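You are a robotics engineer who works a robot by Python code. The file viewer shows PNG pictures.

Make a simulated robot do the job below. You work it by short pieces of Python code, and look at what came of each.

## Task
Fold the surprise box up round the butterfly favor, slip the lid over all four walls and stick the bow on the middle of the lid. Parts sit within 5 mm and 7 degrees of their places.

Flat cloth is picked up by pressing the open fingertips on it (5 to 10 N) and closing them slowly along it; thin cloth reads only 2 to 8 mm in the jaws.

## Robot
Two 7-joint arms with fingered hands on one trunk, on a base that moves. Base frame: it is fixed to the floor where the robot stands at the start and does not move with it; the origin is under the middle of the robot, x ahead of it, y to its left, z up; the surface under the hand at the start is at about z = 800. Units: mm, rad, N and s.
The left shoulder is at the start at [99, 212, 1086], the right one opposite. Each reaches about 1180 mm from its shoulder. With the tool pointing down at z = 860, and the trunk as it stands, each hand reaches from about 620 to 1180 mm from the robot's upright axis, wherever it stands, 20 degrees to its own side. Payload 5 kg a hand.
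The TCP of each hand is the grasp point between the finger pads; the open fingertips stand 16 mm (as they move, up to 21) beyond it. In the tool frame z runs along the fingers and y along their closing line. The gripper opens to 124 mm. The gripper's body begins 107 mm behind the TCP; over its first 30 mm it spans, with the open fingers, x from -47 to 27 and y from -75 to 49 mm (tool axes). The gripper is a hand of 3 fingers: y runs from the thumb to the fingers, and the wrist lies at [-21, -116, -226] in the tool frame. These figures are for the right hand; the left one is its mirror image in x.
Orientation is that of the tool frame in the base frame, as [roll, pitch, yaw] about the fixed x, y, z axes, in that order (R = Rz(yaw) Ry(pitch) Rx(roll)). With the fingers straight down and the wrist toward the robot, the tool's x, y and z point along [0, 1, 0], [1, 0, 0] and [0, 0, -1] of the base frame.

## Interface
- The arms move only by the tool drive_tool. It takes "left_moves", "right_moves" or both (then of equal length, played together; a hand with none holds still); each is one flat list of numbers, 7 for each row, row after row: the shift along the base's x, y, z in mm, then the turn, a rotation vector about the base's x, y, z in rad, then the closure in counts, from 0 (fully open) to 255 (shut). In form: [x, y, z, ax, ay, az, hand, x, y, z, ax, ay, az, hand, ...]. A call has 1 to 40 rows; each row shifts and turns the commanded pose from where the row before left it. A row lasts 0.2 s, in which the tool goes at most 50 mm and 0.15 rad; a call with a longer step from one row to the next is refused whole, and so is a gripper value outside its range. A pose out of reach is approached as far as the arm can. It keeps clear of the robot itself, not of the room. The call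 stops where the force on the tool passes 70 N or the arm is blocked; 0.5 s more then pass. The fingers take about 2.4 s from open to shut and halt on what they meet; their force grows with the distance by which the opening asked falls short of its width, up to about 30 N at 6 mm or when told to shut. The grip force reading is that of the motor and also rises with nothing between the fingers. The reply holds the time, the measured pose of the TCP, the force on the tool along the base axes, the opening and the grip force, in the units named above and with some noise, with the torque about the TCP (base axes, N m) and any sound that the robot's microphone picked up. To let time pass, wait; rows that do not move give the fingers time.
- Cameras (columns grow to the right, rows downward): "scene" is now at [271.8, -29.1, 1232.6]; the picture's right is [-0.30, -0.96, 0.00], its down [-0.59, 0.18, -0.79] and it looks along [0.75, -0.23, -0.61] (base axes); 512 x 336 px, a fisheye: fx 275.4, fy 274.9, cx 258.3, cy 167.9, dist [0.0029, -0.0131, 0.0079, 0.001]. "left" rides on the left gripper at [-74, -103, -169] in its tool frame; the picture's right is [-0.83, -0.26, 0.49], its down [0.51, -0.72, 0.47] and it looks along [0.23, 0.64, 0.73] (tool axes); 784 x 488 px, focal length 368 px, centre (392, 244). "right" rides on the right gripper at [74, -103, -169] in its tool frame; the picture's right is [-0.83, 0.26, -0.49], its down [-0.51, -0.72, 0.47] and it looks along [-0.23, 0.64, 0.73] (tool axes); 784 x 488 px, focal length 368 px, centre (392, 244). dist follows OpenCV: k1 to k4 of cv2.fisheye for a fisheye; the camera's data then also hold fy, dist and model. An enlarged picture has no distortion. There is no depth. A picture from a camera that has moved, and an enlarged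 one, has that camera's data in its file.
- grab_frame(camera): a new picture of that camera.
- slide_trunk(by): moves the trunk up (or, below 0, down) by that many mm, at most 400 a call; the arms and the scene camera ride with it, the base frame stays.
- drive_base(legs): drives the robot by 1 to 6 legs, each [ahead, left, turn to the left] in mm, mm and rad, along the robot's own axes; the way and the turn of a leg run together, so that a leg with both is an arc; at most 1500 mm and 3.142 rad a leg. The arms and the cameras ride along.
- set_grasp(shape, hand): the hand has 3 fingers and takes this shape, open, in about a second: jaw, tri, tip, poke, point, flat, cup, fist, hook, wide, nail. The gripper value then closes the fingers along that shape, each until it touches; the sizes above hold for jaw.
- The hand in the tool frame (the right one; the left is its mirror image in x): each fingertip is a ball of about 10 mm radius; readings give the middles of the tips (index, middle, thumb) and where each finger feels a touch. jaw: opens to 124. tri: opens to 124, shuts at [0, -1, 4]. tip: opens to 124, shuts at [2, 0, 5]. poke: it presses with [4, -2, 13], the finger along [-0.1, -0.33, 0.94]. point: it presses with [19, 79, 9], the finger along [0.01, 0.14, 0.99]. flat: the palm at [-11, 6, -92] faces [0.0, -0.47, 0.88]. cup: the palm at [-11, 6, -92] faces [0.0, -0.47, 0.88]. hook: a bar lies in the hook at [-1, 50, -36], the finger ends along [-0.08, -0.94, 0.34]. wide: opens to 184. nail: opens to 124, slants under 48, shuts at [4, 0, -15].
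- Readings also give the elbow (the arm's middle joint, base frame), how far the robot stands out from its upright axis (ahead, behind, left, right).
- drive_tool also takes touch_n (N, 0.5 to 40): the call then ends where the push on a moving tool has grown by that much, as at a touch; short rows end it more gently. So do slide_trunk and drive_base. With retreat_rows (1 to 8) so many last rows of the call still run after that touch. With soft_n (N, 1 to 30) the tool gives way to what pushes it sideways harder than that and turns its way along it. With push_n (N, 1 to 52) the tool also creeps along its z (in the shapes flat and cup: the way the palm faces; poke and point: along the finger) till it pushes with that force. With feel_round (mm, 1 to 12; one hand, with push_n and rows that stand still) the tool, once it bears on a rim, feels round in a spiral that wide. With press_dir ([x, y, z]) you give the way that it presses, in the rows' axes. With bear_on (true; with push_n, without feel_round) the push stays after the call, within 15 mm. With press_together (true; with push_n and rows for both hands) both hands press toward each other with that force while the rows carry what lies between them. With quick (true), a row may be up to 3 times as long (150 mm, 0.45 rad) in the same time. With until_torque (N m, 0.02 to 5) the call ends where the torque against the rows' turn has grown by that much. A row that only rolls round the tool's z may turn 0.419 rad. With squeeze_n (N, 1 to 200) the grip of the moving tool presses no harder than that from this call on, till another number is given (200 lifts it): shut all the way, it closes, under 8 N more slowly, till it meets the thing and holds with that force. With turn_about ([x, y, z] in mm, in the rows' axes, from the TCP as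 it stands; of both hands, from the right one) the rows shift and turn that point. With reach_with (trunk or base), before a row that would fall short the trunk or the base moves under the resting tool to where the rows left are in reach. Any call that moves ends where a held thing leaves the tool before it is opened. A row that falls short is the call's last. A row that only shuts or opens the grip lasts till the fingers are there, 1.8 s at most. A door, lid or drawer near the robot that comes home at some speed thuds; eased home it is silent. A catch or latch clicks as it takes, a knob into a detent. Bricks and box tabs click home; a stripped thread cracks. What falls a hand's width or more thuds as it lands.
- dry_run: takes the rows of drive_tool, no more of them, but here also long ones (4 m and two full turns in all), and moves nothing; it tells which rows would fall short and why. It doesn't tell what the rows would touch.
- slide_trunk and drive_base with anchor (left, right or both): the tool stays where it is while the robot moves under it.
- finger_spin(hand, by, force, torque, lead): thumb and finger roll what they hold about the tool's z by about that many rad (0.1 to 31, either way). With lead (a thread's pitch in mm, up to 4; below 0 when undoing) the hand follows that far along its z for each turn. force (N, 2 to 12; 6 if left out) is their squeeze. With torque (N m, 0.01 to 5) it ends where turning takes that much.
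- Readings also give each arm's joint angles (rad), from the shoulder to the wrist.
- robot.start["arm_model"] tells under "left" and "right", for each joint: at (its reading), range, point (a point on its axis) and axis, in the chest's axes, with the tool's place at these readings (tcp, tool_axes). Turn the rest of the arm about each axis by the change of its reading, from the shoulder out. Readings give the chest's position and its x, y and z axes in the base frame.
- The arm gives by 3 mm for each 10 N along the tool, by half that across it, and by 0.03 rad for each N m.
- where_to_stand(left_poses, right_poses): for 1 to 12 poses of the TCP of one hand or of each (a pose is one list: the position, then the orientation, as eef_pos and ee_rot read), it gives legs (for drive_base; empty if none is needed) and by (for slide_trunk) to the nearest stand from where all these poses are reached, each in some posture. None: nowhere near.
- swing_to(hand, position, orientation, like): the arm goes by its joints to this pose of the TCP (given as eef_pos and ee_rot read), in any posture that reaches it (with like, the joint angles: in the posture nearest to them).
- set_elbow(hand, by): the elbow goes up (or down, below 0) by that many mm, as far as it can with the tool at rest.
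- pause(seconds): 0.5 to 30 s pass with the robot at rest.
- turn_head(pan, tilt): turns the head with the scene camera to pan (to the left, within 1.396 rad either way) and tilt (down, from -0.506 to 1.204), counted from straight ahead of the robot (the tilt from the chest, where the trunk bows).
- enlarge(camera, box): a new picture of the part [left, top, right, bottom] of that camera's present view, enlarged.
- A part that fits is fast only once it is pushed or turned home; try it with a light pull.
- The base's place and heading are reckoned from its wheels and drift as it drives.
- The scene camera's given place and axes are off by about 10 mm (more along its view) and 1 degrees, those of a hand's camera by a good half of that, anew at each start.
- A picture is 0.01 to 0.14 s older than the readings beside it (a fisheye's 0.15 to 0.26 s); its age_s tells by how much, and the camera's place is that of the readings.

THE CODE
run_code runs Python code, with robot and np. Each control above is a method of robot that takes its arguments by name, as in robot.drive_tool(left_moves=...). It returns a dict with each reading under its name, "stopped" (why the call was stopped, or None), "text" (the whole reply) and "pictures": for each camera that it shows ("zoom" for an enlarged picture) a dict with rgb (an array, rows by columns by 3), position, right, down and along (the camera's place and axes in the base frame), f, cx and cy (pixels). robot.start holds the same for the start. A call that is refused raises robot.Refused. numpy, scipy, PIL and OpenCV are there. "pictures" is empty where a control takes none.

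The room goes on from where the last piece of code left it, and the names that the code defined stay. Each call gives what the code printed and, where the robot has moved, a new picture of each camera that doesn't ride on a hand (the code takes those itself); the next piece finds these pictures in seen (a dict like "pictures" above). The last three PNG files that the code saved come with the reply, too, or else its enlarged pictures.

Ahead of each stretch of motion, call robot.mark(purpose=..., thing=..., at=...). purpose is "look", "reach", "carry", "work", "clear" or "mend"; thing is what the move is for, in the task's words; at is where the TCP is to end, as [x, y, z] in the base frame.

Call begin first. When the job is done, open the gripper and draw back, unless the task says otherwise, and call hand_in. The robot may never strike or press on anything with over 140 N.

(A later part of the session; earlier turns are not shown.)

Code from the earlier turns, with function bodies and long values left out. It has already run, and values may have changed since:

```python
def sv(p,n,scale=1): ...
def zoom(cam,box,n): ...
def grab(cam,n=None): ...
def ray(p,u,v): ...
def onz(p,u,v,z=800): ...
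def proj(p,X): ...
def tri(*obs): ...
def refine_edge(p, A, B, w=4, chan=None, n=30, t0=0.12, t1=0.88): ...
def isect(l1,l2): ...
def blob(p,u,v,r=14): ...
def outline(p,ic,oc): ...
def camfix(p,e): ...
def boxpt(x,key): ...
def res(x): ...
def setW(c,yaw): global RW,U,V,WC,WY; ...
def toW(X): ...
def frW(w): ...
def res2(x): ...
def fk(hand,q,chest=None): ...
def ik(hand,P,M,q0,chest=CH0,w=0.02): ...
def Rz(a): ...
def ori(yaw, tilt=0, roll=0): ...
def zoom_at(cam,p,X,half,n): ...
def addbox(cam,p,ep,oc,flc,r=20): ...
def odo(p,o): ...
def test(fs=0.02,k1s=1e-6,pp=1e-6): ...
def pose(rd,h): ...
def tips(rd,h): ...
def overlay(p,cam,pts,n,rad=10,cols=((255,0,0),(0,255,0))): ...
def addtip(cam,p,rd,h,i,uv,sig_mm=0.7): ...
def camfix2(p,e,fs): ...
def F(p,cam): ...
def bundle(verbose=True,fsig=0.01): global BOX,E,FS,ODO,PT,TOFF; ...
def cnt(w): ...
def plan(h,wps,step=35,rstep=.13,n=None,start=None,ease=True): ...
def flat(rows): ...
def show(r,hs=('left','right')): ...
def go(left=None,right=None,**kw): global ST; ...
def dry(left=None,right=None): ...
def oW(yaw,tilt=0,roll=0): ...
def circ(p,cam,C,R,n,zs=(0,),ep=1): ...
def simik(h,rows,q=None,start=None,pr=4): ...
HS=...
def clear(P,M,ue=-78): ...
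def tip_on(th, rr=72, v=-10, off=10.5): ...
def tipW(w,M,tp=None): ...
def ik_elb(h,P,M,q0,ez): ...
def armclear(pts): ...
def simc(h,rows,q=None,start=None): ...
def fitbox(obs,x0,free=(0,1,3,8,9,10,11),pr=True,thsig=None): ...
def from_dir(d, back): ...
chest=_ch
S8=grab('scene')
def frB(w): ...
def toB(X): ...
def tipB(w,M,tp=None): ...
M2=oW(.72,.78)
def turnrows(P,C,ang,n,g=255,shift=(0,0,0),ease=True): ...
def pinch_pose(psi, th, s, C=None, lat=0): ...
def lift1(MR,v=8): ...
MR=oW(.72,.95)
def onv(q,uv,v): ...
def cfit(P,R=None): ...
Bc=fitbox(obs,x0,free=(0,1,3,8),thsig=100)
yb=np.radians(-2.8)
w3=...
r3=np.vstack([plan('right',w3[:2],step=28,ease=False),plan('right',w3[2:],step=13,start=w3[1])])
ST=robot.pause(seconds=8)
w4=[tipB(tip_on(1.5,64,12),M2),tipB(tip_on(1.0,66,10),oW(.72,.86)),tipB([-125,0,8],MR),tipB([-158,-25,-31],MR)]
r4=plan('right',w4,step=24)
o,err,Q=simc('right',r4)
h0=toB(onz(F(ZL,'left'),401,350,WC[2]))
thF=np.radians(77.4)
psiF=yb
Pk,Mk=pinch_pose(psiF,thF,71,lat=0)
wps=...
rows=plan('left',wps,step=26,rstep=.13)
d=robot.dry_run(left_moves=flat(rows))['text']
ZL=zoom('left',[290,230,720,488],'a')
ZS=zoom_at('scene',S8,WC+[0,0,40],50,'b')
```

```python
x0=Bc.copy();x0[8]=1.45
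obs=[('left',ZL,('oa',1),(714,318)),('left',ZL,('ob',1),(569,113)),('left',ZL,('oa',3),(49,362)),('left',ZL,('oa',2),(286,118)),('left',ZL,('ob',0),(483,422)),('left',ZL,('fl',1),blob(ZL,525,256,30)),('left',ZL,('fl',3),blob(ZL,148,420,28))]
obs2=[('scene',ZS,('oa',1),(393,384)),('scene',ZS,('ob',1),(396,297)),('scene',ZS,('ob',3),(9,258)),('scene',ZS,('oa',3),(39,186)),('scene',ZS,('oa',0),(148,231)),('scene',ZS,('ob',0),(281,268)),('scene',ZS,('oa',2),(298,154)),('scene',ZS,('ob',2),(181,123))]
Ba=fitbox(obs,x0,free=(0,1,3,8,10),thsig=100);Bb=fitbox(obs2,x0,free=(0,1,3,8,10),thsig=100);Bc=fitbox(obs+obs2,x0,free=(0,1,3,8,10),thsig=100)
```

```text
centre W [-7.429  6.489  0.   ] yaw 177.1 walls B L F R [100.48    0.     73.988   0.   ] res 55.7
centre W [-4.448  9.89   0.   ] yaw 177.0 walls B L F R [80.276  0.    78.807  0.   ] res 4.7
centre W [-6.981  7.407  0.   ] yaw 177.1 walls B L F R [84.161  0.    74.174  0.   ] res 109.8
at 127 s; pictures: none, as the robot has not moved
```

```python
Cb=frW([-7,7.5,0]);yb=np.radians(-2.9)
Pk,Mk=pinch_pose(yb,np.radians(76),71,lat=0)
go(plan('left',[(Pk,Mk,cnt(14))],step=10,n=5))
go(np.array([[0,0,0,0,0,0,255]]*2),squeeze_n=8)
P,M=pose(ST,'left');CT=M.T@(Cb-P);print(CT)
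sh=RW@np.r_[np.array([-14,10])-toW(Cb)[:2],0]
rows=np.vstack([[[0,0,2.0,0,0,0,255]],turnrows(P,Cb,np.radians(-72),11,shift=sh)])
d=robot.dry_run(left_moves=flat(rows))['text'];print(d);assert 'every row' in d
robot.mark(purpose='work',thing='surprise box',at=(P+rows[:,:3].sum(0)).tolist())
go(rows)
ZL=zoom('left',[290,230,720,488],'a');ZS=zoom_at('scene',S8,WC+[0,0,30],56,'b')
```

```text
t 128.8 stopped None
left W [54.17   2.813 73.868] rot [-2.896, -0.007, 1.124] F [-0.6, -0.5, -0.3] M [0.01, -0.01, 0.0] w 16.8 g 5.5 elbowW [-294.819  357.37   361.868] q [1.719, 0.267, -1.491, 1.187, 1.016, -1.246, 0.937]
   tips [[-8.4, 14.9, 3.6], [15.6, 17.3, 5.7], [-0.2, -17.4, 2.8]] W [[67.3, -6.2, 66.7], [70.4, 17.7, 64.2], [36.6, 3.5, 75.4]]
  > left joints allow a turn about the tool's z of: [1.571, -1.396]
  > stops so far: 1
t 130.1 stopped None
left W [54.262  2.852 73.968] rot [-2.896, -0.007, 1.124] F [-0.1, -0.5, 0.4] M [0.0, -0.02, -0.02] w 0.1 g 7.7 elbowW [-294.819  357.37   361.868] q [1.719, 0.267, -1.491, 1.187, 1.016, -1.246, 0.937]
   tips [[-9.0, 7.9, 5.4], [16.0, 7.9, 5.1], [0.3, -10.6, 2.5]] W [[60.1, -6.4, 66.7], [61.5, 18.5, 67.2], [43.4, 3.7, 74.1]]
  > left_touch: [[-9.3, -1.1, 5.0], [16.0, -0.2, 5.0], [-0.6, -2.2, 3.3]]
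  > left joints allow a turn about the tool's z of: [1.571, -1.396]
  > stops so far: 1
[  0.936 -41.592  86.69 ]
every row is in reach
left fingertips at the last pose, as now bent (base frame): [[695.0, -266.0, 872.0], [719.0, -270.0, 872.0], [706.0, -250.0, 878.0]]
t 133.0 stopped None
left W [  0.521 -48.353  76.468] rot [-2.899, -0.003, -0.138] F [0.5, 0.6, 0.2] M [-0.06, 0.06, 0.01] w 0.2 g 7.8 elbowW [-295.613  336.131  352.668] q [1.696, 0.229, -1.429, 1.14, 1.461, -1.155, -0.449]
   tips [[-9.0, 7.9, 5.4], [15.5, 8.2, 4.1], [-1.0, -10.4, 3.0]] W [[-6.5, -56.8, 69.3], [17.3, -51.2, 70.6], [-3.2, -38.1, 76.1]]
  > left_touch: [[-9.0, -0.7, 5.5], [15.9, -1.6, 3.7], [-0.8, -2.7, 3.1]]
  > left joints allow a turn about the tool's z of: [0.873, -2.967]
  > stops so far: 1
at 133 s; pictures: scene, a.png, b.png
```

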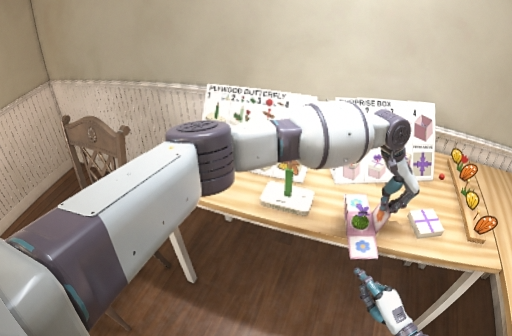

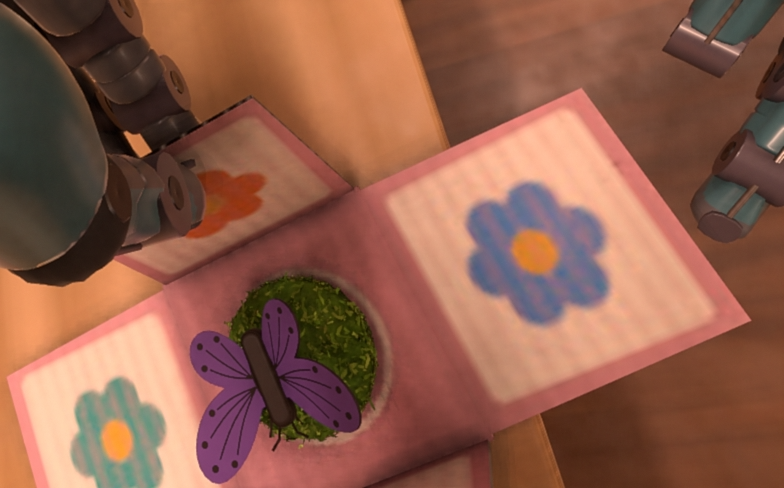

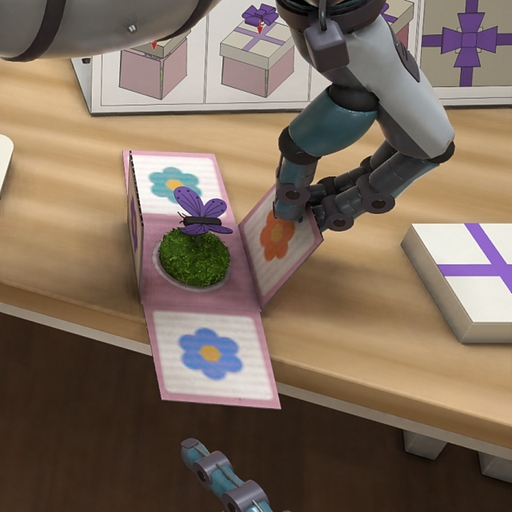

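```python
x0=Bc.copy();x0[3]=WY+np.radians(105);x0[8]=1.45
obs=[('left',ZL,('oa',1),(751,320)),('left',ZL,('ob',1),(582,88)),('left',ZL,('oa',3),(6,378)),('left',ZL,('fl',1),blob(ZL,535,251,34)),('left',ZL,('fl',3),blob(ZL,116,441,30))]
obs2=[('scene',ZS,('oa',1),(161,401)),('scene',ZS,('ob',1),(281,408)),('scene',ZS,('ob',3),(122,151)),('scene',ZS,('oa',3),(215,154)),('scene',ZS,('fl',1),blob(ZS,210,354,18))]
Ba=fitbox(obs,x0,free=(0,1,3));Bb=fitbox(obs2,x0,free=(0,1,3));Bc=fitbox(obs+obs2,x0,free=(0,1,3));Cb=Bc[:3].copy();yb=Bc[3]-WY-np.pi/2
def lift1(MR,v=8,z0=-27):
    w1=[tipB([-148,v-6,-31],MR),tipB([-116,v,-30],MR)]
    w2=[tipB([-116+87*(1-np.cos(t)),v,z0+87*np.sin(t)],MR) for t in(0.05,.25,.47,.65)]+[tipB(tip_on(.87,62,v),MR)]
    return w1,w2
MR=oW(.76,.95)
w1,w2=lift1(MR,2,-23)
rows=np.vstack([plan('right',w1,step=20,ease=False),plan('right',w2,step=14,start=w1[-1])]);o,err,Q=simc('right',rows);print(len(rows),o,err,[clear(*w) for w in w1+w2])
assert min(o)>20 and err<1 and min(clear(*w)[0] for w in w1+w2)>15
robot.mark(purpose='work',thing='surprise box side wall',at=w2[-1][0].tolist())
go(right=rows)
ZL=zoom('left',[290,230,720,488],'a');ZS=zoom_at('scene',S8,WC+[0,0,30],56,'b');show(ST,['left'])
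```

```text
centre W [-17.408  15.309   0.   ] yaw 105.2 walls B L F R [83.079  0.    74.174  0.   ] res 7.5
centre W [-14.285  16.045   0.   ] yaw 104.9 walls B L F R [83.079  0.    74.174  0.   ] res 3.9
centre W [-17.034  15.463   0.   ] yaw 105.1 walls B L F R [83.079  0.    74.174  0.   ] res 7.4
10 [51, 52, 56, 57, 59, 62, 64, 68, 71, 72] 0.0 [(84, 0), (55, 0), (55, 0), (53, 0), (48, 4), (43, 4), (41, 4)]
t 135.5 stopped None
right W [-124.802  -52.031  -22.432] rot [2.191, 0.004, 1.934] F [-0.6, -0.3, -0.2] M [0.0, 0.01, -0.03] w 118.8 g 0.1 elbowW [-640.362 -477.413  144.268] q [0.668, 0.798, -0.82, 1.703, -2.754, -0.281, -2.794]
   tips [[19.4, 76.8, 0.0], [-13.9, -8.9, -70.6], [23.0, 36.4, -32.8]] W [[-105.9, -7.1, 40.0], [-160.8, -105.1, 11.4], [-144.8, -39.0, 26.2]]
  > left_touch: [[-7.9, -1.6, 3.8], [16.0, 0.2, 4.0], [-0.6, -2.5, 2.5]]
  > right_touch: [[14.0, 85.4, 8.3], -, -]
  > right joints allow a turn about the tool's z of: [1.396, -0.698]
  > stops so far: 1
t 135.5 stopped None
left W [  0.491 -48.799  76.768] rot [-2.9, -0.001, -0.136] F [1.4, -0.5, 0.5] M [-0.04, 0.01, 0.0] w 0.1 g 7.8 elbowW [-296.89   338.416  354.068] q [1.696, 0.227, -1.429, 1.136, 1.463, -1.157, -0.449]
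   tips [[-8.7, 6.0, 5.5], [15.1, 8.1, 5.3], [0.1, -11.3, 3.7]] W [[-6.8, -55.4, 70.0], [16.8, -51.3, 69.7], [-2.4, -37.3, 75.9]]
  > left_touch: [[-7.9, -1.6, 3.8], [16.0, 0.2, 4.0], [-0.6, -2.5, 2.5]]
  > right_touch: [[14.0, 85.4, 8.3], -, -]
  > right joints allow a turn about the tool's z of: [1.396, -0.698]
  > stops so far: 1
at 136 s; pictures: scene, a.png, b.png
```

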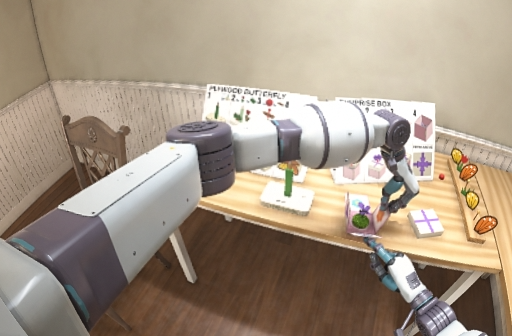

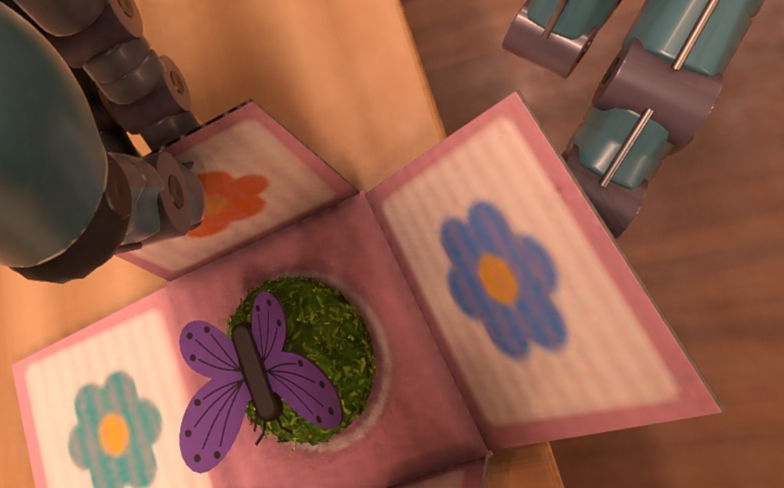

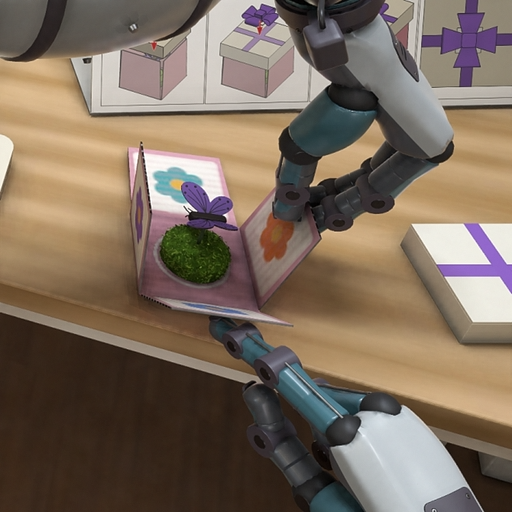

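```python
w3=[tipB(tip_on(1.2,63,2),oW(.76,.86)),tipB(tip_on(1.56,63,2),oW(.76,.78)),tipB(tip_on(1.85,64,2),oW(.76,.72))]
r3=plan('right',w3,step=12);o,err,Q=simc('right',r3);print(o,err,[clear(*w) for w in w3]);assert min(o)>20 and err<1
robot.mark(purpose='work',thing='surprise box side wall',at=w3[-1][0].tolist())
go(right=r3)
ZLa=zoom('left',[290,230,720,488],'a');ZSa=zoom_at('scene',S8,WC+[0,0,40],42,'b');print(toB(tips(ST,'right')[0]))
```

```text
[79, 89, 100, 112, 124, 131] 0.0 [(40, 5), (35, 5), (34, 8)]
t 137.2 stopped None
right W [-82.078 -46.149   9.968] rot [2.417, -0.004, 1.932] F [-0.6, 0.3, 0.3] M [0.01, -0.02, 0.02] w 118.8 g 0.1 elbowW [-568.848 -500.593  203.768] q [0.949, 0.869, -1.028, 1.761, -2.69, 0.019, -2.669]
   tips [[19.0, 77.1, -1.1], [-13.9, -8.9, -70.6], [23.0, 36.4, -32.8]] W [[-53.5, 6.6, 62.0], [-111.3, -93.1, 56.9], [-93.7, -25.8, 58.7]]
  > left_touch: [[-9.1, -1.2, 4.3], [16.3, -0.1, 4.7], [-1.0, -1.5, 2.0]]
  > right joints allow a turn about the tool's z of: [0.873, -1.222]
  > stops so far: 1
[-37.504   0.941  61.972]
at 137 s; pictures: scene, a.png, b.png
```

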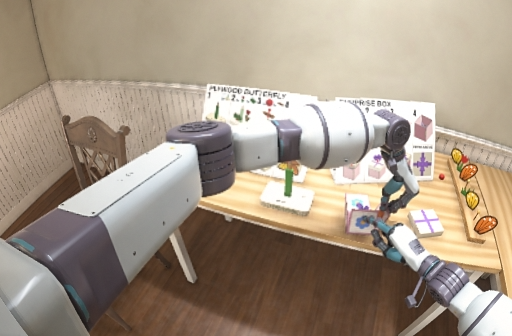

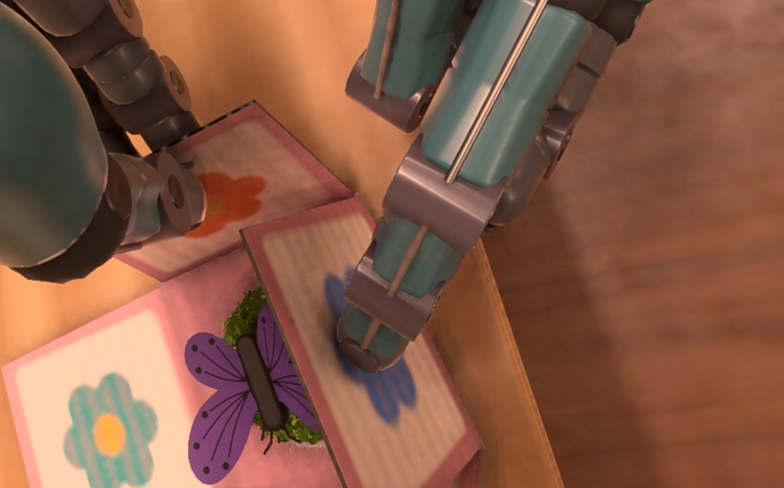

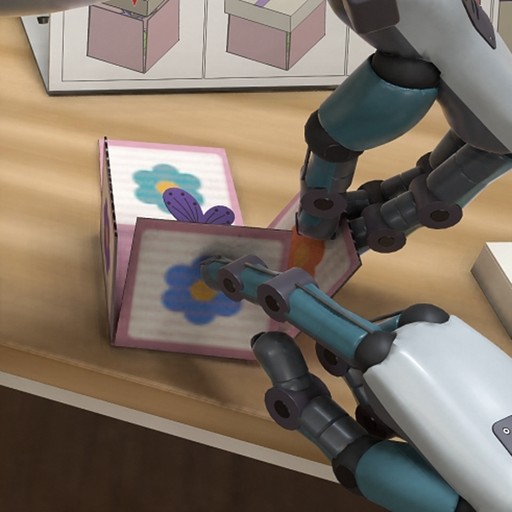

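```python
X=tri((F(ZLa,'left'),241,230),(F(ZSa,'scene'),295,232));w=toB(X[0]);h0=toB(onz(F(ZLa,'left'),358,196,WC[2]+1));h1=toB(onz(F(ZLa,'left'),484,449,WC[2]));print(w,X[1],h0,h1,np.degrees(np.arctan2(w[2],h0[0]+.6-w[0])))
print(toB(onz(F(ZSa,'scene'),112,346,WC[2])),toB(onz(F(ZSa,'scene'),135,218,WC[2]+86)))
print('wing',toB(onz(F(ZLa,'left'),208,483,WC[2]+59)),'body',toB(onz(F(ZLa,'left'),262,385,WC[2]+52)))
```

```text
[-23.994 -34.924  88.9  ] [0.5, 0.5] [-44.59  -42.203   1.   ] [-41.835  46.461   0.   ] 102.67586727787409
[-40.986  47.504   0.   ] [-20.854  48.613  86.   ]
wing [25.889 18.939 59.   ] body [ 1.419  1.696 52.   ]
at 137 s; pictures: none, as the robot has not moved
```

```python
dv=Rz(WY+yb)@np.array([2.5,0,0.5])
go(right=np.array([np.r_[dv,0,0,0,0]]))
ST=robot.pause(seconds=7)
ZLa=zoom('left',[290,230,720,488],'a')
w4=[tipB(tip_on(1.5,64,2),oW(.76,.78)),tipB(tip_on(1.0,66,4),oW(.74,.86)),tipB([-125,10,8],oW(.72,.95)),tipW([-172,15,-31],oW(.72,.95))]
r4=plan('right',w4,step=24);o,err,Q=simc('right',r4);print(o);assert min(o)>20 and err<1
robot.mark(purpose='clear',thing='surprise box side wall',at=w4[-1][0].tolist())
go(right=r4)
ZL=zoom('left',[290,230,720,488],'b');ZS=zoom_at('scene',S8,WC+[0,0,40],42,'c')
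```

```text
t 138.0 stopped None
right W [-79.763 -44.426  11.968] rot [2.414, -0.003, 1.934] F [-0.9, 0.0, -0.6] M [-0.01, -0.02, 0.01] w 0.0 g 0.0 elbowW [-565.048 -502.694  207.068] q [0.958, 0.866, -1.033, 1.758, -2.688, 0.019, -2.669]
   tips [[18.7, 76.5, 1.0], [-13.9, -8.9, -70.6], [23.0, 36.4, -32.8]] W [[-50.5, 8.8, 62.2], [-109.0, -91.5, 58.7], [-91.6, -24.1, 60.7]]
  > left_touch: [[-7.6, -0.8, 4.2], [15.7, -0.1, 4.2], [-1.7, -1.7, 2.8]]
  > right_touch: [[14.2, 87.1, 8.0], -, -]
  > right joints allow a turn about the tool's z of: [0.873, -1.222]
  > stops so far: 1
[120, 99, 81, 69, 59, 54, 49, 47]
t 146.9 stopped None
right W [-193.901  -30.228  -94.532] rot [2.198, 0.002, 1.895] F [0.0, -0.3, -0.1] M [0.01, -0.05, -0.04] w 0.0 g 0.1 elbowW [-712.683 -443.194   98.068] q [0.452, 0.696, -0.716, 1.698, -2.817, -0.314, -2.913]
   tips [[18.8, 76.9, 0.3], [-13.9, -8.9, -70.6], [23.0, 36.4, -32.8]] W [[-172.2, 13.9, -32.5], [-231.7, -81.7, -60.3], [-213.0, -16.3, -45.9]]
  > left_touch: [[-8.9, -0.8, 4.9], [14.7, -0.4, 3.1], [-1.5, -1.3, 3.1]]
  > right joints allow a turn about the tool's z of: [0.873, -0.349]
  > stops so far: 1
at 147 s; pictures: scene, a.png, b.png, c.png
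```

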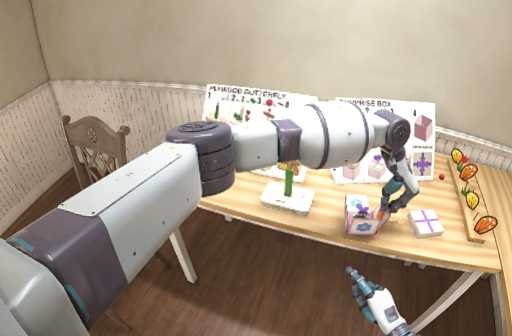

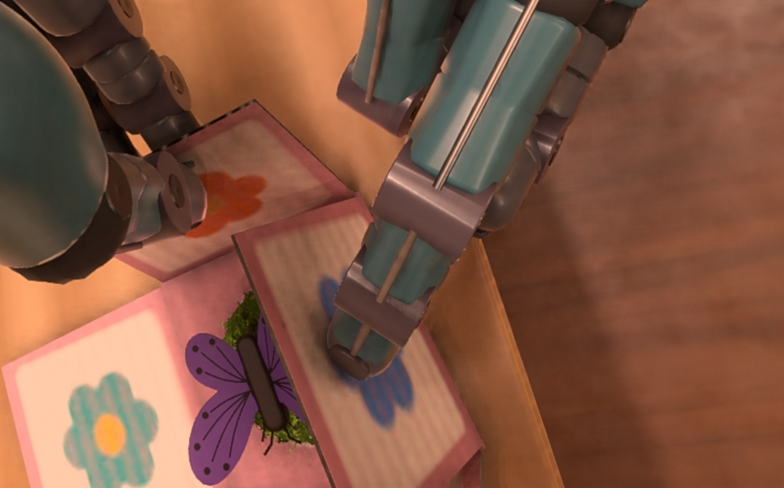

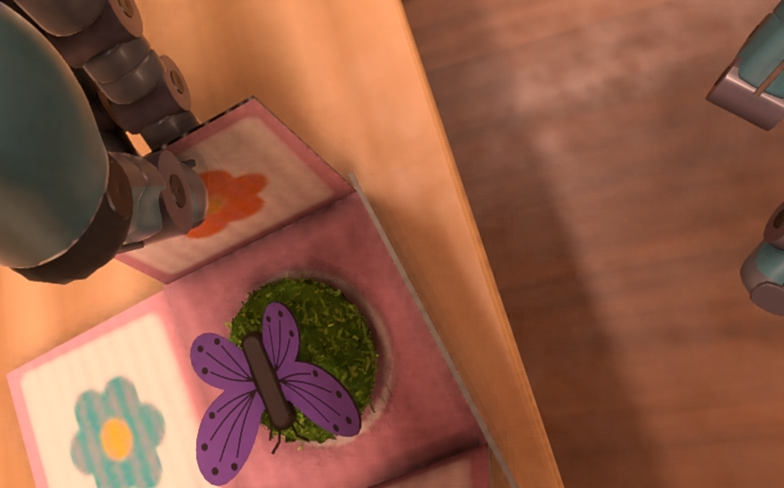

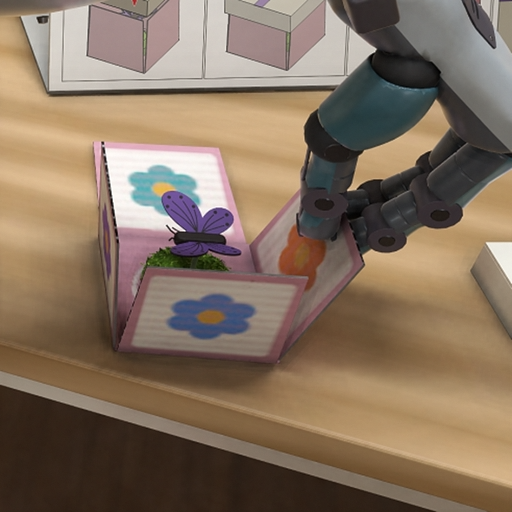

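```python
X=tri((F(ZL,'left'),351,174),(F(ZS,'scene'),309,278));w=toB(X[0]);print(w,X[1],np.degrees(np.arctan2(w[2],-43.5-w[0])))
P,M=pose(ST,'left');C=Cb.copy();CT=M.T@(C-P)
sh=RW@np.r_[np.array([-12,8])-toW(C)[:2],0]
rows=turnrows(P,C,np.radians(152),21,shift=sh);simik('left',rows,pr=7)
d=robot.dry_run(left_moves=flat(rows))['text'];print(d);assert 'every row' in d
robot.mark(purpose='work',thing='surprise box',at=(P+rows[:,:3].sum(0)).tolist())
go(rows)
L10=grab('left');ZL=zoom('left',[270,230,720,488],'a');ZS=zoom_at('scene',S8,WC+[0,0,30],56,'b')
```

```text
[-57.498 -34.248  90.122] [0.7, 0.7] 81.17138226551162
6 [ 1.718  0.265 -1.474  1.175  1.135 -1.143  0.512] 0.0 0.0 elb [-295.  356.  363.] wr [  1.  29. 323.]
13 [ 1.707  0.299 -1.469  1.252  0.918 -1.461  1.466] 0.0 0.0 elb [-300.  372.  359.] wr [-16.  33. 323.]
20 [ 1.642  0.289 -1.372  1.292  0.933 -1.847  2.274] 0.0 0.0 elb [-307.  368.  333.] wr [-31.  21. 323.]
every row is in reach
left fingertips at the last pose, as now bent (base frame): [[763.0, -151.0, 872.0], [745.0, -136.0, 872.0], [748.0, -159.0, 878.0]]
t 151.7 stopped None
left W [ 1.605 72.562 76.268] rot [-2.898, -0.004, 2.52] F [0.5, 0.2, 0.0] M [-0.02, 0.0, 0.02] w 0.1 g 7.7 elbowW [-303.103  369.193  340.668] q [1.669, 0.295, -1.41, 1.297, 0.974, -1.827, 2.292]
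   tips [[-9.6, 6.8, 5.5], [15.6, 8.3, 4.5], [-0.5, -9.8, 2.6]] W [[12.1, 75.5, 69.3], [-12.1, 82.9, 70.0], [-0.2, 62.6, 76.1]]
  > left_touch: [[-8.9, -1.0, 4.0], [15.4, 0.8, 3.9], [-0.7, -1.5, 2.9]]
  > left joints allow a turn about the tool's z of: [4.712, -1.047]
  > stops so far: 1
at 152 s; pictures: scene, left.png, a.png, b.png
```

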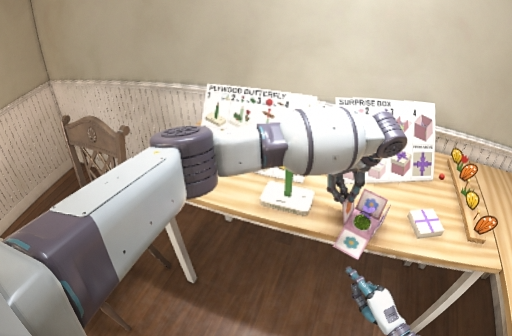

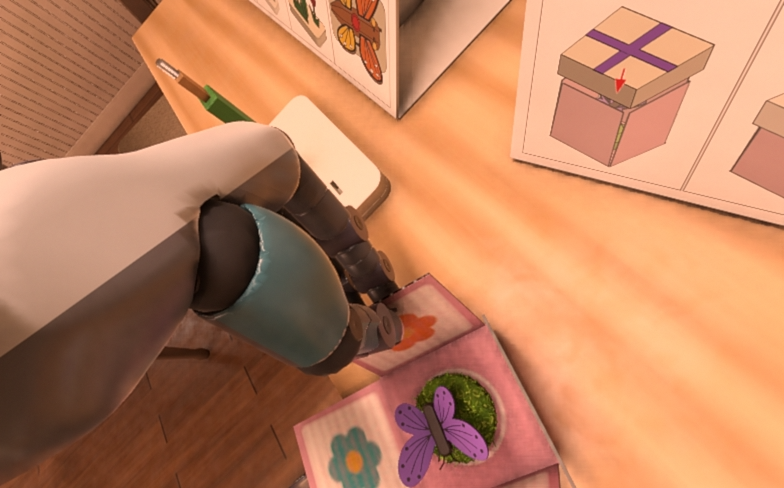

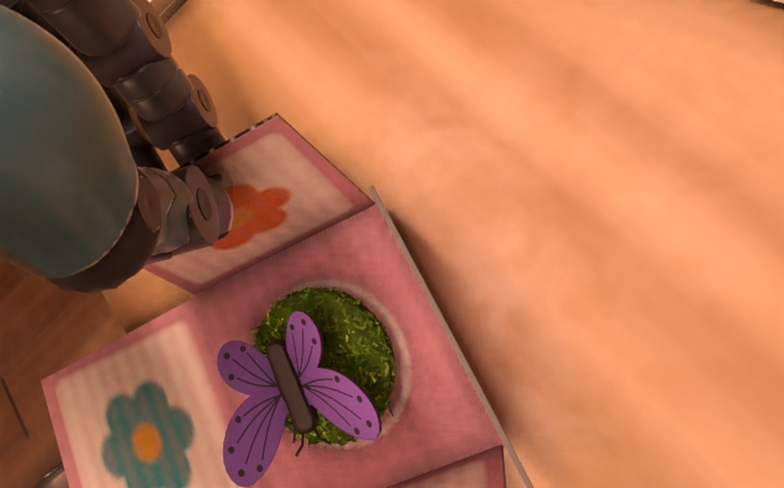

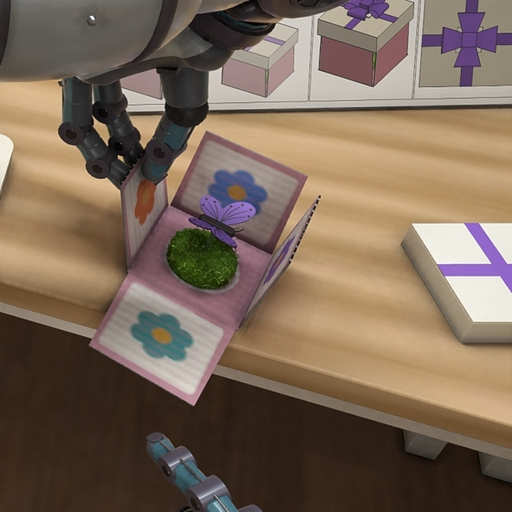

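```python
x0=Bc.copy();x0[3]=WY+np.radians(257);x0[8]=1.45;x0[9]=1.41
obs=[('left',ZL,('oa',3),(40,380)),('left',ZL,('fl',3),blob(ZL,147,442,28)),('left',ZL,('oa',2),(277,113)),('left',ZL,('ob',1),(371,187))]
obs2=[('scene',ZS,('oa',3),(88,345)),('scene',ZS,('ob',3),(194,405)),('scene',ZS,('fl',3),blob(ZS,161,335,18)),('scene',ZS,('ob',1),(207,131)),('scene',ZS,('oa',1),(308,176)),('scene',ZS,('ob',0),(320,196))]
Bb=fitbox(obs2,x0,free=(0,1,3,8,9),thsig=100);Bc=fitbox(obs+obs2,x0,free=(0,1,3,8,9,10),thsig=100);Cb=Bc[:3].copy();yb=Bc[3]-WY-1.5*np.pi
print(toW(onz(F(ZL,'left'),377,204,WC[2])),toW(onz(F(ZL,'left'),190,298,WC[2])),toW(onz(F(ZL,'left'),502,446,WC[2])))
def nb_clear(P,M):
    out=[]
    for c,rad in HS:
        w=toB(P+M@np.array(c,float));z=np.clip(w[2],0,88)
        out.append(np.linalg.norm([max(0,-41-w[0]),w[1]+43+z*.12,w[2]-z])-rad)
    return round(min(out)),int(np.argmin(out))
for yaw,tilt,roll in[(.72,.72,0),(.5,.72,0),(.35,.72,0),(.25,.6,0),(.5,.72,.3),(.4,.6,.3)]:
    M=oW(yaw,tilt,roll);MRx=oW(max(yaw,.55),.95)
    w1,w2=lift1(MRx,8,-25);w3=[tipB(tip_on(1.56,63,8),M),tipB(tip_on(1.89,64,8),M)]
    rows=np.vstack([plan('right',w1,step=20,ease=False),plan('right',w2+w3,step=14,start=w1[-1])]);o,err,Q=simc('right',rows)
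    print((yaw,tilt,roll),min(o),err,nb_clear(*w3[-1]),clear(*w3[-1]),Q[-1],toW(fk('right',Q[-1],chest())[2][3]).round(),robot.dry_run(right_moves=flat(rows))['text'][:60])
```

```text
centre W [-11.875   4.284   0.   ] yaw 254.0 walls B L F R [84.004 85.367 74.174  0.   ] res 7.2
centre W [-15.434   5.33    0.   ] yaw 255.0 walls B L F R [82.934 80.085 69.088  0.   ] res 6.4
[40.803 40.638  0.   ] [-49.383  61.625   0.   ] [ 19.581 -46.923   0.   ]
(0.72, 0.72, 0) 47 0.0 (-5, 4) (31, 8) [ 0.887  0.809 -0.931  1.772 -2.655  0.1   -2.761] [-576. -483.  178.] every row is in reach
right fingertips at the last pose, as 
(0.5, 0.72, 0) 54 4.1 (-1, 4) (36, 8) [ 0.548  0.517 -0.486  1.881 -2.801  0.376 -2.951] [-665. -378.   63.] right hand would fall short: row 2 (row 2: joint 5, 7 at its
(0.35, 0.72, 0) 54 8.7 (7, 4) (39, 8) [ 0.466  0.368 -0.367  1.915 -2.862  0.462 -3.002] [-696. -316.   31.] right hand would fall short: row 2, 13 (row 2: joint 5, 7 at
(0.25, 0.6, 0) 54 15.6 (12, 4) (48, 8) [ 0.474  0.307 -0.323  1.971 -2.862  0.688 -3.002] [-690. -290.   23.] right hand would fall short: row 2, 13, 14 (row 2: joint 5, 
(0.5, 0.72, 0.3) 54 4.1 (0, 4) (32, 5) [ 0.559  0.54  -0.508  1.845 -2.621  0.315 -2.808] [-661. -387.   69.] right hand would fall short: row 2 (row 2: joint 5, 7 at its
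(0.4, 0.6, 0.3) 54 4.1 (3, 4) (44, 5) [ 0.521  0.442 -0.408  1.919 -2.706  0.559 -2.795] [-673. -348.   47.] right hand would fall short: row 2 (row 2: joint 5, 7 at its
at 152 s; pictures: scene
```

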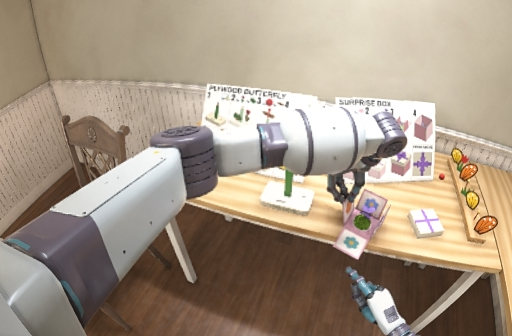

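```python
Cb=frW([-14.8,6,0]);yb=np.radians(-15)
P,M=pose(ST,'left')
rows=turnrows(P,Cb,np.radians(24),4);simik('left',rows)
d=robot.dry_run(left_moves=flat(rows))['text'];print(d);assert 'every row' in d
robot.mark(purpose='work',thing='surprise box',at=(P+rows[:,:3].sum(0)).tolist())
go(rows)
ZL=zoom('left',[270,230,720,488],'a');ZS=zoom_at('scene',S8,WC+[0,0,30],56,'b')
```

```text
3 [ 1.613  0.274 -1.324  1.3    1.033 -1.979  2.706] 0.0 0.0 elb [-309.  361.  320.] wr [-36.  13. 323.]
every row is in reach
left fingertips at the last pose, as now bent (base frame): [[737.0, -135.0, 872.0], [714.0, -129.0, 872.0], [726.0, -149.0, 878.0]]
t 153.0 stopped None
left W [-26.288  73.725  76.268] rot [-2.899, -0.006, 2.934] F [0.9, 0.9, -0.4] M [0.0, -0.01, -0.02] w 0.1 g 8.5 elbowW [-305.527  364.609  332.768] q [1.648, 0.283, -1.382, 1.299, 1.086, -1.946, 2.721]
   tips [[-8.4, 7.0, 4.6], [16.3, 6.6, 3.7], [-0.5, -9.8, 2.6]] W [[-19.1, 80.9, 70.1], [-43.4, 76.1, 71.2], [-23.9, 63.9, 76.1]]
  > left_touch: [[-7.7, -1.6, 3.8], [16.4, -1.8, 3.9], [-0.7, -2.3, 3.2]]
  > left joints allow a turn about the tool's z of: [2.443, -0.349]
  > stops so far: 1
at 153 s; pictures: scene, a.png, b.png
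```

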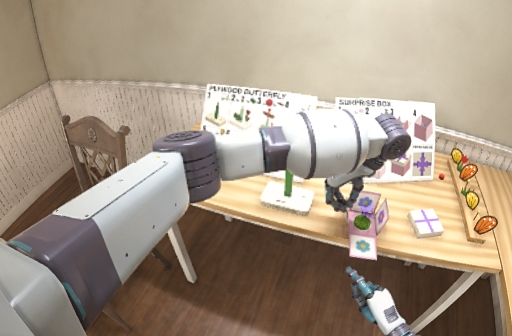

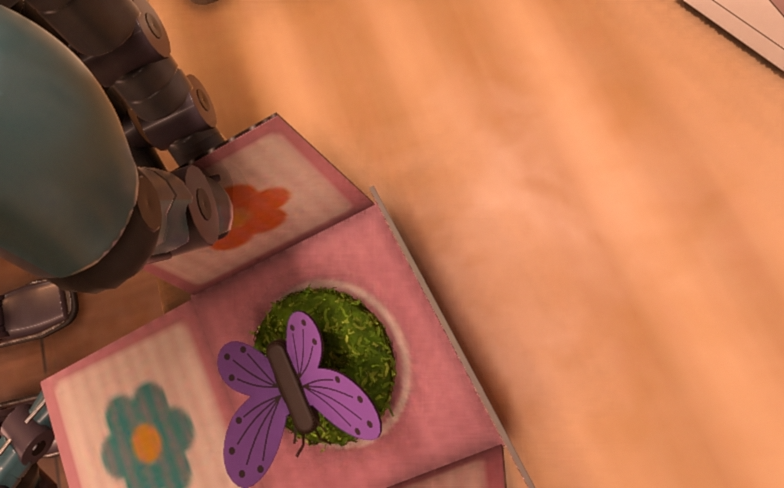

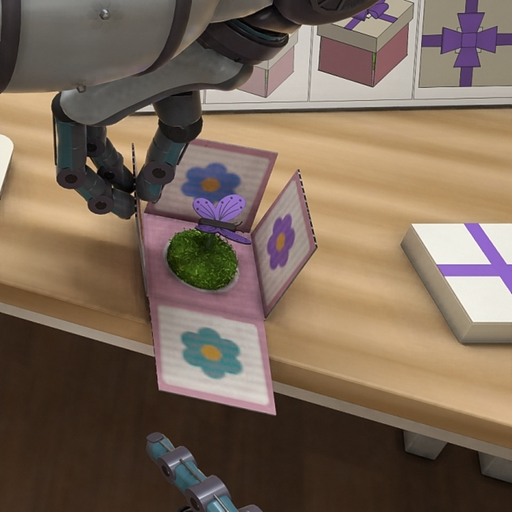

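```python
x0=Bc.copy();x0[3]=WY+np.radians(279)
obs=[('left',ZL,('oa',3),(40,381)),('left',ZL,('fl',3),blob(ZL,147,443,28)),('left',ZL,('oa',2),(277,113)),('left',ZL,('ob',1),(371,187))]
obs2=[('scene',ZS,('oa',3),(160,390)),('scene',ZS,('ob',3),(276,415)),('scene',ZS,('fl',3),blob(ZS,211,352,18)),('scene',ZS,('oa',1),(278,153)),('scene',ZS,('ob',0),(300,171)),('scene',ZS,('oa',0),(317,245))]
Bc=fitbox(obs+obs2,x0,free=(0,1,3,8,9,10),thsig=100);Cb=Bc[:3].copy();yb=Bc[3]-WY-1.5*np.pi
print(toB(onz(F(ZL,'left'),377,204,WC[2])),toB(onz(F(ZL,'left'),190,298,WC[2])),toB(onz(F(ZL,'left'),502,446,WC[2])))
MR=oW(.72,.95)
w1,w2=lift1(MR,8,-24)
w3=[tipB(tip_on(1.2,63,10),oW(.7,.86)),tipB(tip_on(1.56,63,11),oW(.68,.78)),tipB(tip_on(1.86,64,12),oW(.68,.72))]
rows=np.vstack([plan('right',w1,step=20,ease=False),plan('right',w2,step=14,start=w1[-1])]);o,err,Q=simc('right',rows);print(len(rows),o,err,[clear(*w)[0] for w in w1+w2+w3],[nb_clear(*w) for w in w3])
assert min(o)>20 and err<1 and min(clear(*w)[0] for w in w1+w2)>15
robot.mark(purpose='work',thing='surprise box side wall',at=w2[-1][0].tolist())
go(right=rows)
ZL=zoom('left',[200,230,650,488],'a');ZS=zoom_at('scene',S8,WC+[0,0,30],56,'b')
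```

```text
centre W [-14.784   4.63    0.   ] yaw 279.0 walls B L F R [82.485 80.133 69.098  0.   ] res 8.9
[44.743 48.664  0.   ] [-48.178  45.978   0.   ] [ 46.595 -41.58    0.   ]
11 [50, 51, 52, 53, 53, 55, 56, 58, 60, 62, 63] 0.0 [87, 56, 56, 55, 51, 46, 44, 44, 39, 35] [(54, 4), (34, 4), (15, 4)]
t 155.8 stopped None
right W [-127.417  -47.054  -23.232] rot [2.19, -0.002, 1.902] F [-0.9, -0.5, -0.6] M [-0.03, -0.01, -0.03] w 118.9 g 0.1 elbowW [-654.3   -467.62   128.768] q [0.613, 0.759, -0.754, 1.723, -2.784, -0.241, -2.803]
   tips [[18.8, 76.9, 0.3], [-13.9, -8.9, -70.6], [23.0, 36.4, -32.8]] W [[-106.3, -3.3, 39.3], [-165.0, -99.1, 10.5], [-146.8, -33.6, 25.5]]
  > left_touch: [[-9.1, 0.4, 4.9], [15.0, -1.8, 4.1], [0.2, -2.6, 3.6]]
  > right_touch: [[12.8, 85.7, 6.3], -, -]
  > right joints allow a turn about the tool's z of: [1.222, -0.698]
  > stops so far: 1
at 156 s; pictures: scene, a.png, b.png
```

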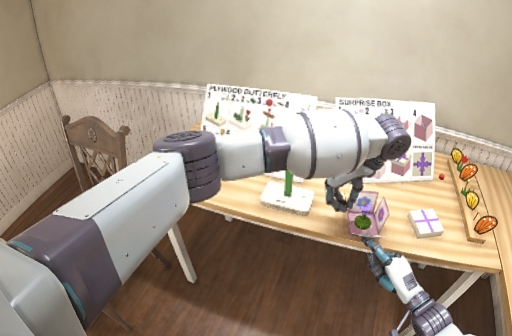

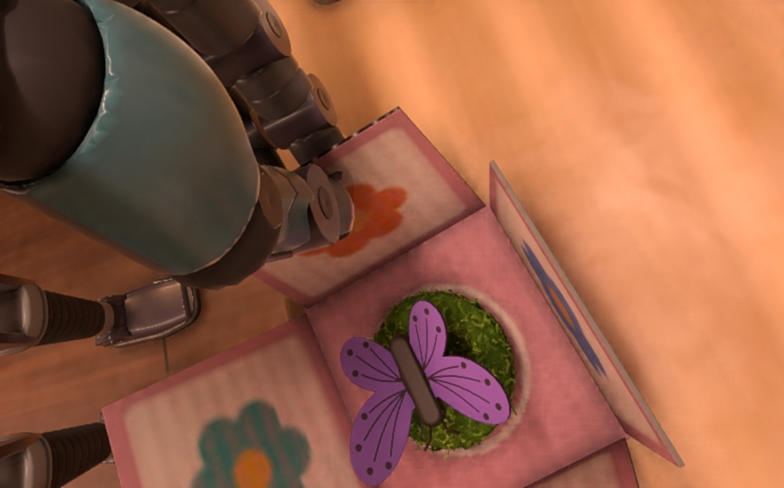

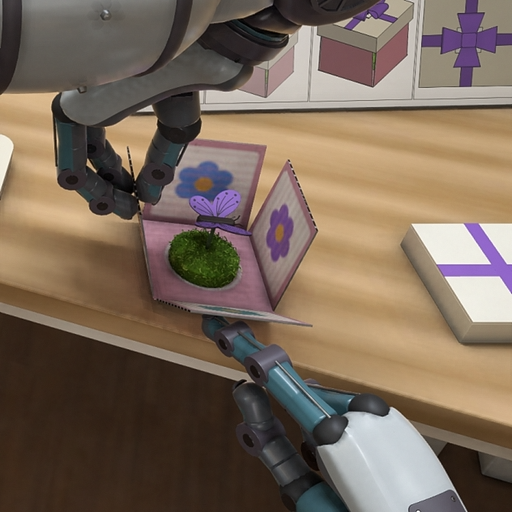

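```python
w3=[tipB(tip_on(1.2,63,10),oW(.7,.86)),tipB(tip_on(1.56,63,11),oW(.68,.78)),tipB(tip_on(1.8,64,12),oW(.68,.73))]
r3=plan('right',w3,step=12);o,err,Q=simc('right',r3);assert min(o)>20 and err<1
robot.mark(purpose='work',thing='surprise box side wall',at=w3[-1][0].tolist())
go(right=r3)
ZLa=zoom('left',[200,230,650,488],'a');ZSa=zoom_at('scene',S8,WC+[0,0,40],42,'b');print(toB(tips(ST,'right')[0]));L11=grab('left')
```

```text
t 157.5 stopped None
right W [-86.955 -40.164  12.068] rot [2.408, 0.001, 1.854] F [-0.2, 0.1, 0.5] M [0.01, 0.02, 0.05] w 0.0 g 0.0 elbowW [-603.124 -478.907  153.268] q [0.778, 0.789, -0.815, 1.812, -2.717, 0.133, -2.758]
   tips [[19.5, 78.5, 0.5], [-13.9, -8.9, -70.6], [23.0, 36.4, -32.8]] W [[-53.5, 11.8, 64.2], [-120.2, -84.7, 58.6], [-97.5, -19.0, 60.8]]
  > left_touch: [[-9.4, -1.0, 5.4], [15.1, -1.5, 4.0], [0.0, -2.3, 3.6]]
  > right joints allow a turn about the tool's z of: [0.698, -1.222]
  > stops so far: 1
[-37.144  13.216  64.236]
at 157 s; pictures: scene, a.png, b.png, left.png
```

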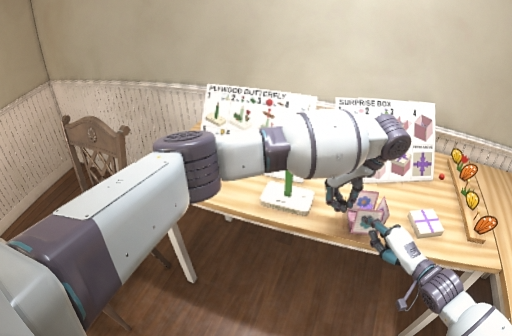

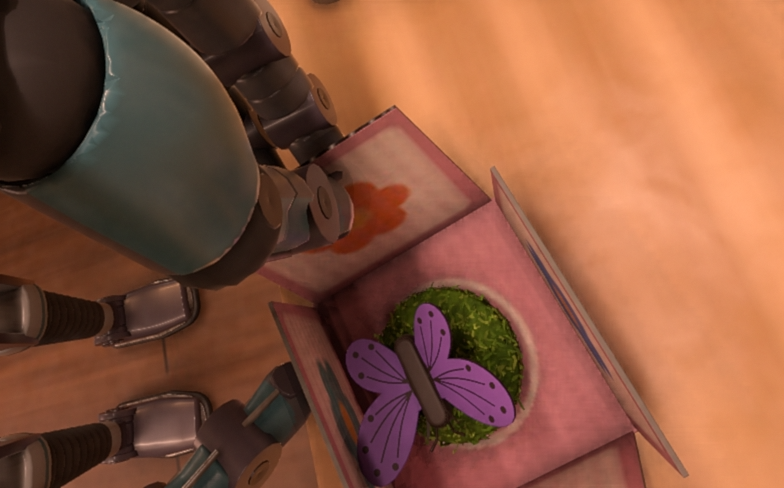

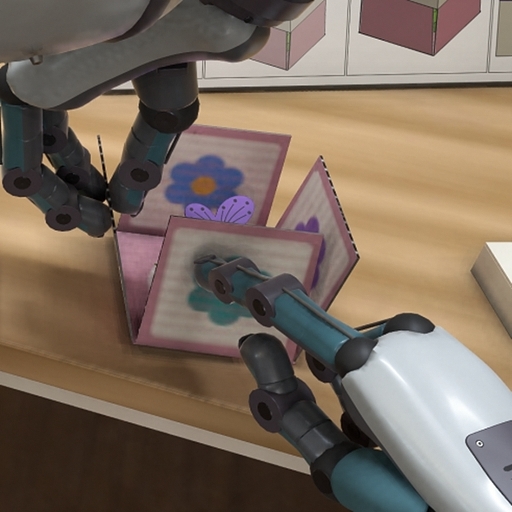

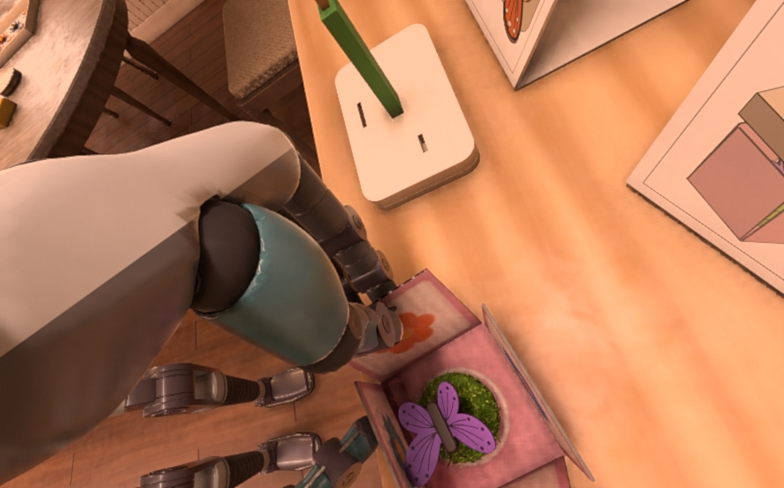

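```python
x0=Bc.copy();x0[11]=1.75;x0[3]+=.08
obs=[('left',ZLa,('oa',2),(394,106)),('left',ZLa,('ob',1),(493,167)),('left',ZLa,('oa',1),(688,474)),('left',ZLa,('oa',3),(271,302)),
('scene',ZSa,('oa',3),(169,215)),('scene',ZSa,('ob',3),(323,235)),('scene',ZSa,('oa',1),(292,135)),('scene',ZSa,('ob',0),(321,154)),('scene',ZSa,('oa',0),(359,257)),('scene',ZSa,('oa',2),(99,134))]
Bd=fitbox(obs,x0,free=(0,1,2,3,8,9,10,11),thsig=100)
for n,a,b in(('Ra',(271,302),(169,215)),('La',(688,474),(292,135)),('Fa',(394,106),(99,134))):
    X=tri((F(ZLa,'left'),*a),(F(ZSa,'scene'),*b));print(n,toB(X[0]),X[1])
print([toB(onz(F(ZLa,'left'),*q,WC[2]+2)) for q in[(492,201),(317,304),(635,432)]],toB(onz(F(ZSa,'scene'),133,344,WC[2]+2)))
print('wing',toB(onz(F(ZLa,'left'),377,485,WC[2]+61)))
Zt=zoom('left',[0,0,130,170],'a')
```

```text
centre W [-8.13   6.146 -3.132] yaw 284.7 walls B L F R [ 82.233  80.385  69.649 102.391] res 5.2
Ra [-19.368  38.504  85.429] [0.3, 0.3]
La [ 67.877 -35.276  81.385] [0.8, 0.8]
Fa [40.778 75.819 84.099] [0.4, 0.4]
[array([43.13 , 50.559,  2.   ]), array([-45.602,  42.416,   2.   ]), array([ 52.534, -38.418,   2.   ])] [-43.739  42.546   2.   ]
wing [-16.792 -19.371  61.   ]
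at 157 s; pictures: a.png
```

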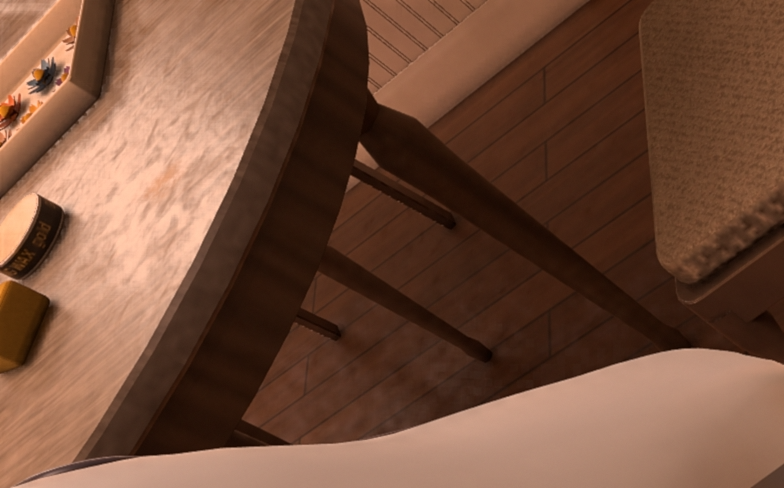

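```python
ST=robot.pause(seconds=7)
w4=[tipB(tip_on(1.5,66,12),oW(.68,.72)),tipB([-95,0,75],oW(.65,.62)),tipB([-125,-30,100],oW(.6,.5))]
r4=plan('right',w4,step=24);o,err,Q=simc('right',r4);print(o);assert min(o)>20 and err<1
robot.mark(purpose='clear',thing='surprise box side wall',at=w4[-1][0].tolist())
go(right=r4)
P,M=pose(ST,'left')
dv=RW@np.array([26,3,0.])
robot.mark(purpose='carry',thing='surprise box',at=(P+dv).tolist())
rows=np.array([np.r_[dv*f,0,0,0,255] for f in(.15,.35,.35,.15)]+[[0,0,-2,0,0,0,255]])
d=robot.dry_run(left_moves=flat(rows))['text'];assert 'every row' in d,d
go(rows)
ZL=zoom('left',[270,230,720,488],'a');ZS=zoom_at('scene',S8,WC+[0,0,40],42,'b')
```

```text
[90, 92, 99, 108, 120, 136, 145]
t 166.2 stopped None
right W [-180.989 -101.005   61.468] rot [2.643, -0.001, 1.774] F [0.9, 0.8, 0.1] M [-0.02, 0.05, 0.0] w 0.0 g 0.1 elbowW [-661.158 -541.65   209.068] q [0.644, 0.979, -0.658, 2.149, -2.67, 0.517, -2.665]
   tips [[19.5, 78.5, 0.5], [-13.9, -8.9, -70.6], [23.0, 36.4, -32.8]] W [[-134.8, -46.0, 98.6], [-207.5, -135.9, 119.2], [-180.5, -72.9, 107.7]]
  > left_touch: [[-7.9, -0.9, 5.5], [15.2, -1.0, 4.2], [0.3, -1.6, 2.6]]
  > right joints allow a turn about the tool's z of: [0.349, -0.349]
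  > stops so far: 1
t 167.6 stopped None
left W [ 0.643 76.17  73.068] rot [-2.899, -0.006, 2.934] F [0.0, -0.1, 0.0] M [-0.01, 0.0, -0.02] w 0.1 g 8.0 elbowW [-299.681  350.578  341.168] q [1.672, 0.251, -1.401, 1.201, 1.084, -1.909, 2.662]
   tips [[-7.6, 6.5, 4.9], [15.4, 7.1, 5.7], [0.6, -10.0, 2.9]] W [[7.1, 82.6, 66.7], [-15.6, 78.7, 65.9], [2.0, 65.8, 72.7]]
  > left_touch: [[-8.0, 0.0, 5.8], [14.5, -1.3, 4.1], [0.0, -1.9, 3.3]]
  > left joints allow a turn about the tool's z of: [2.443, -0.524]
  > stops so far: 1
at 168 s; pictures: scene, a.png, b.png
```

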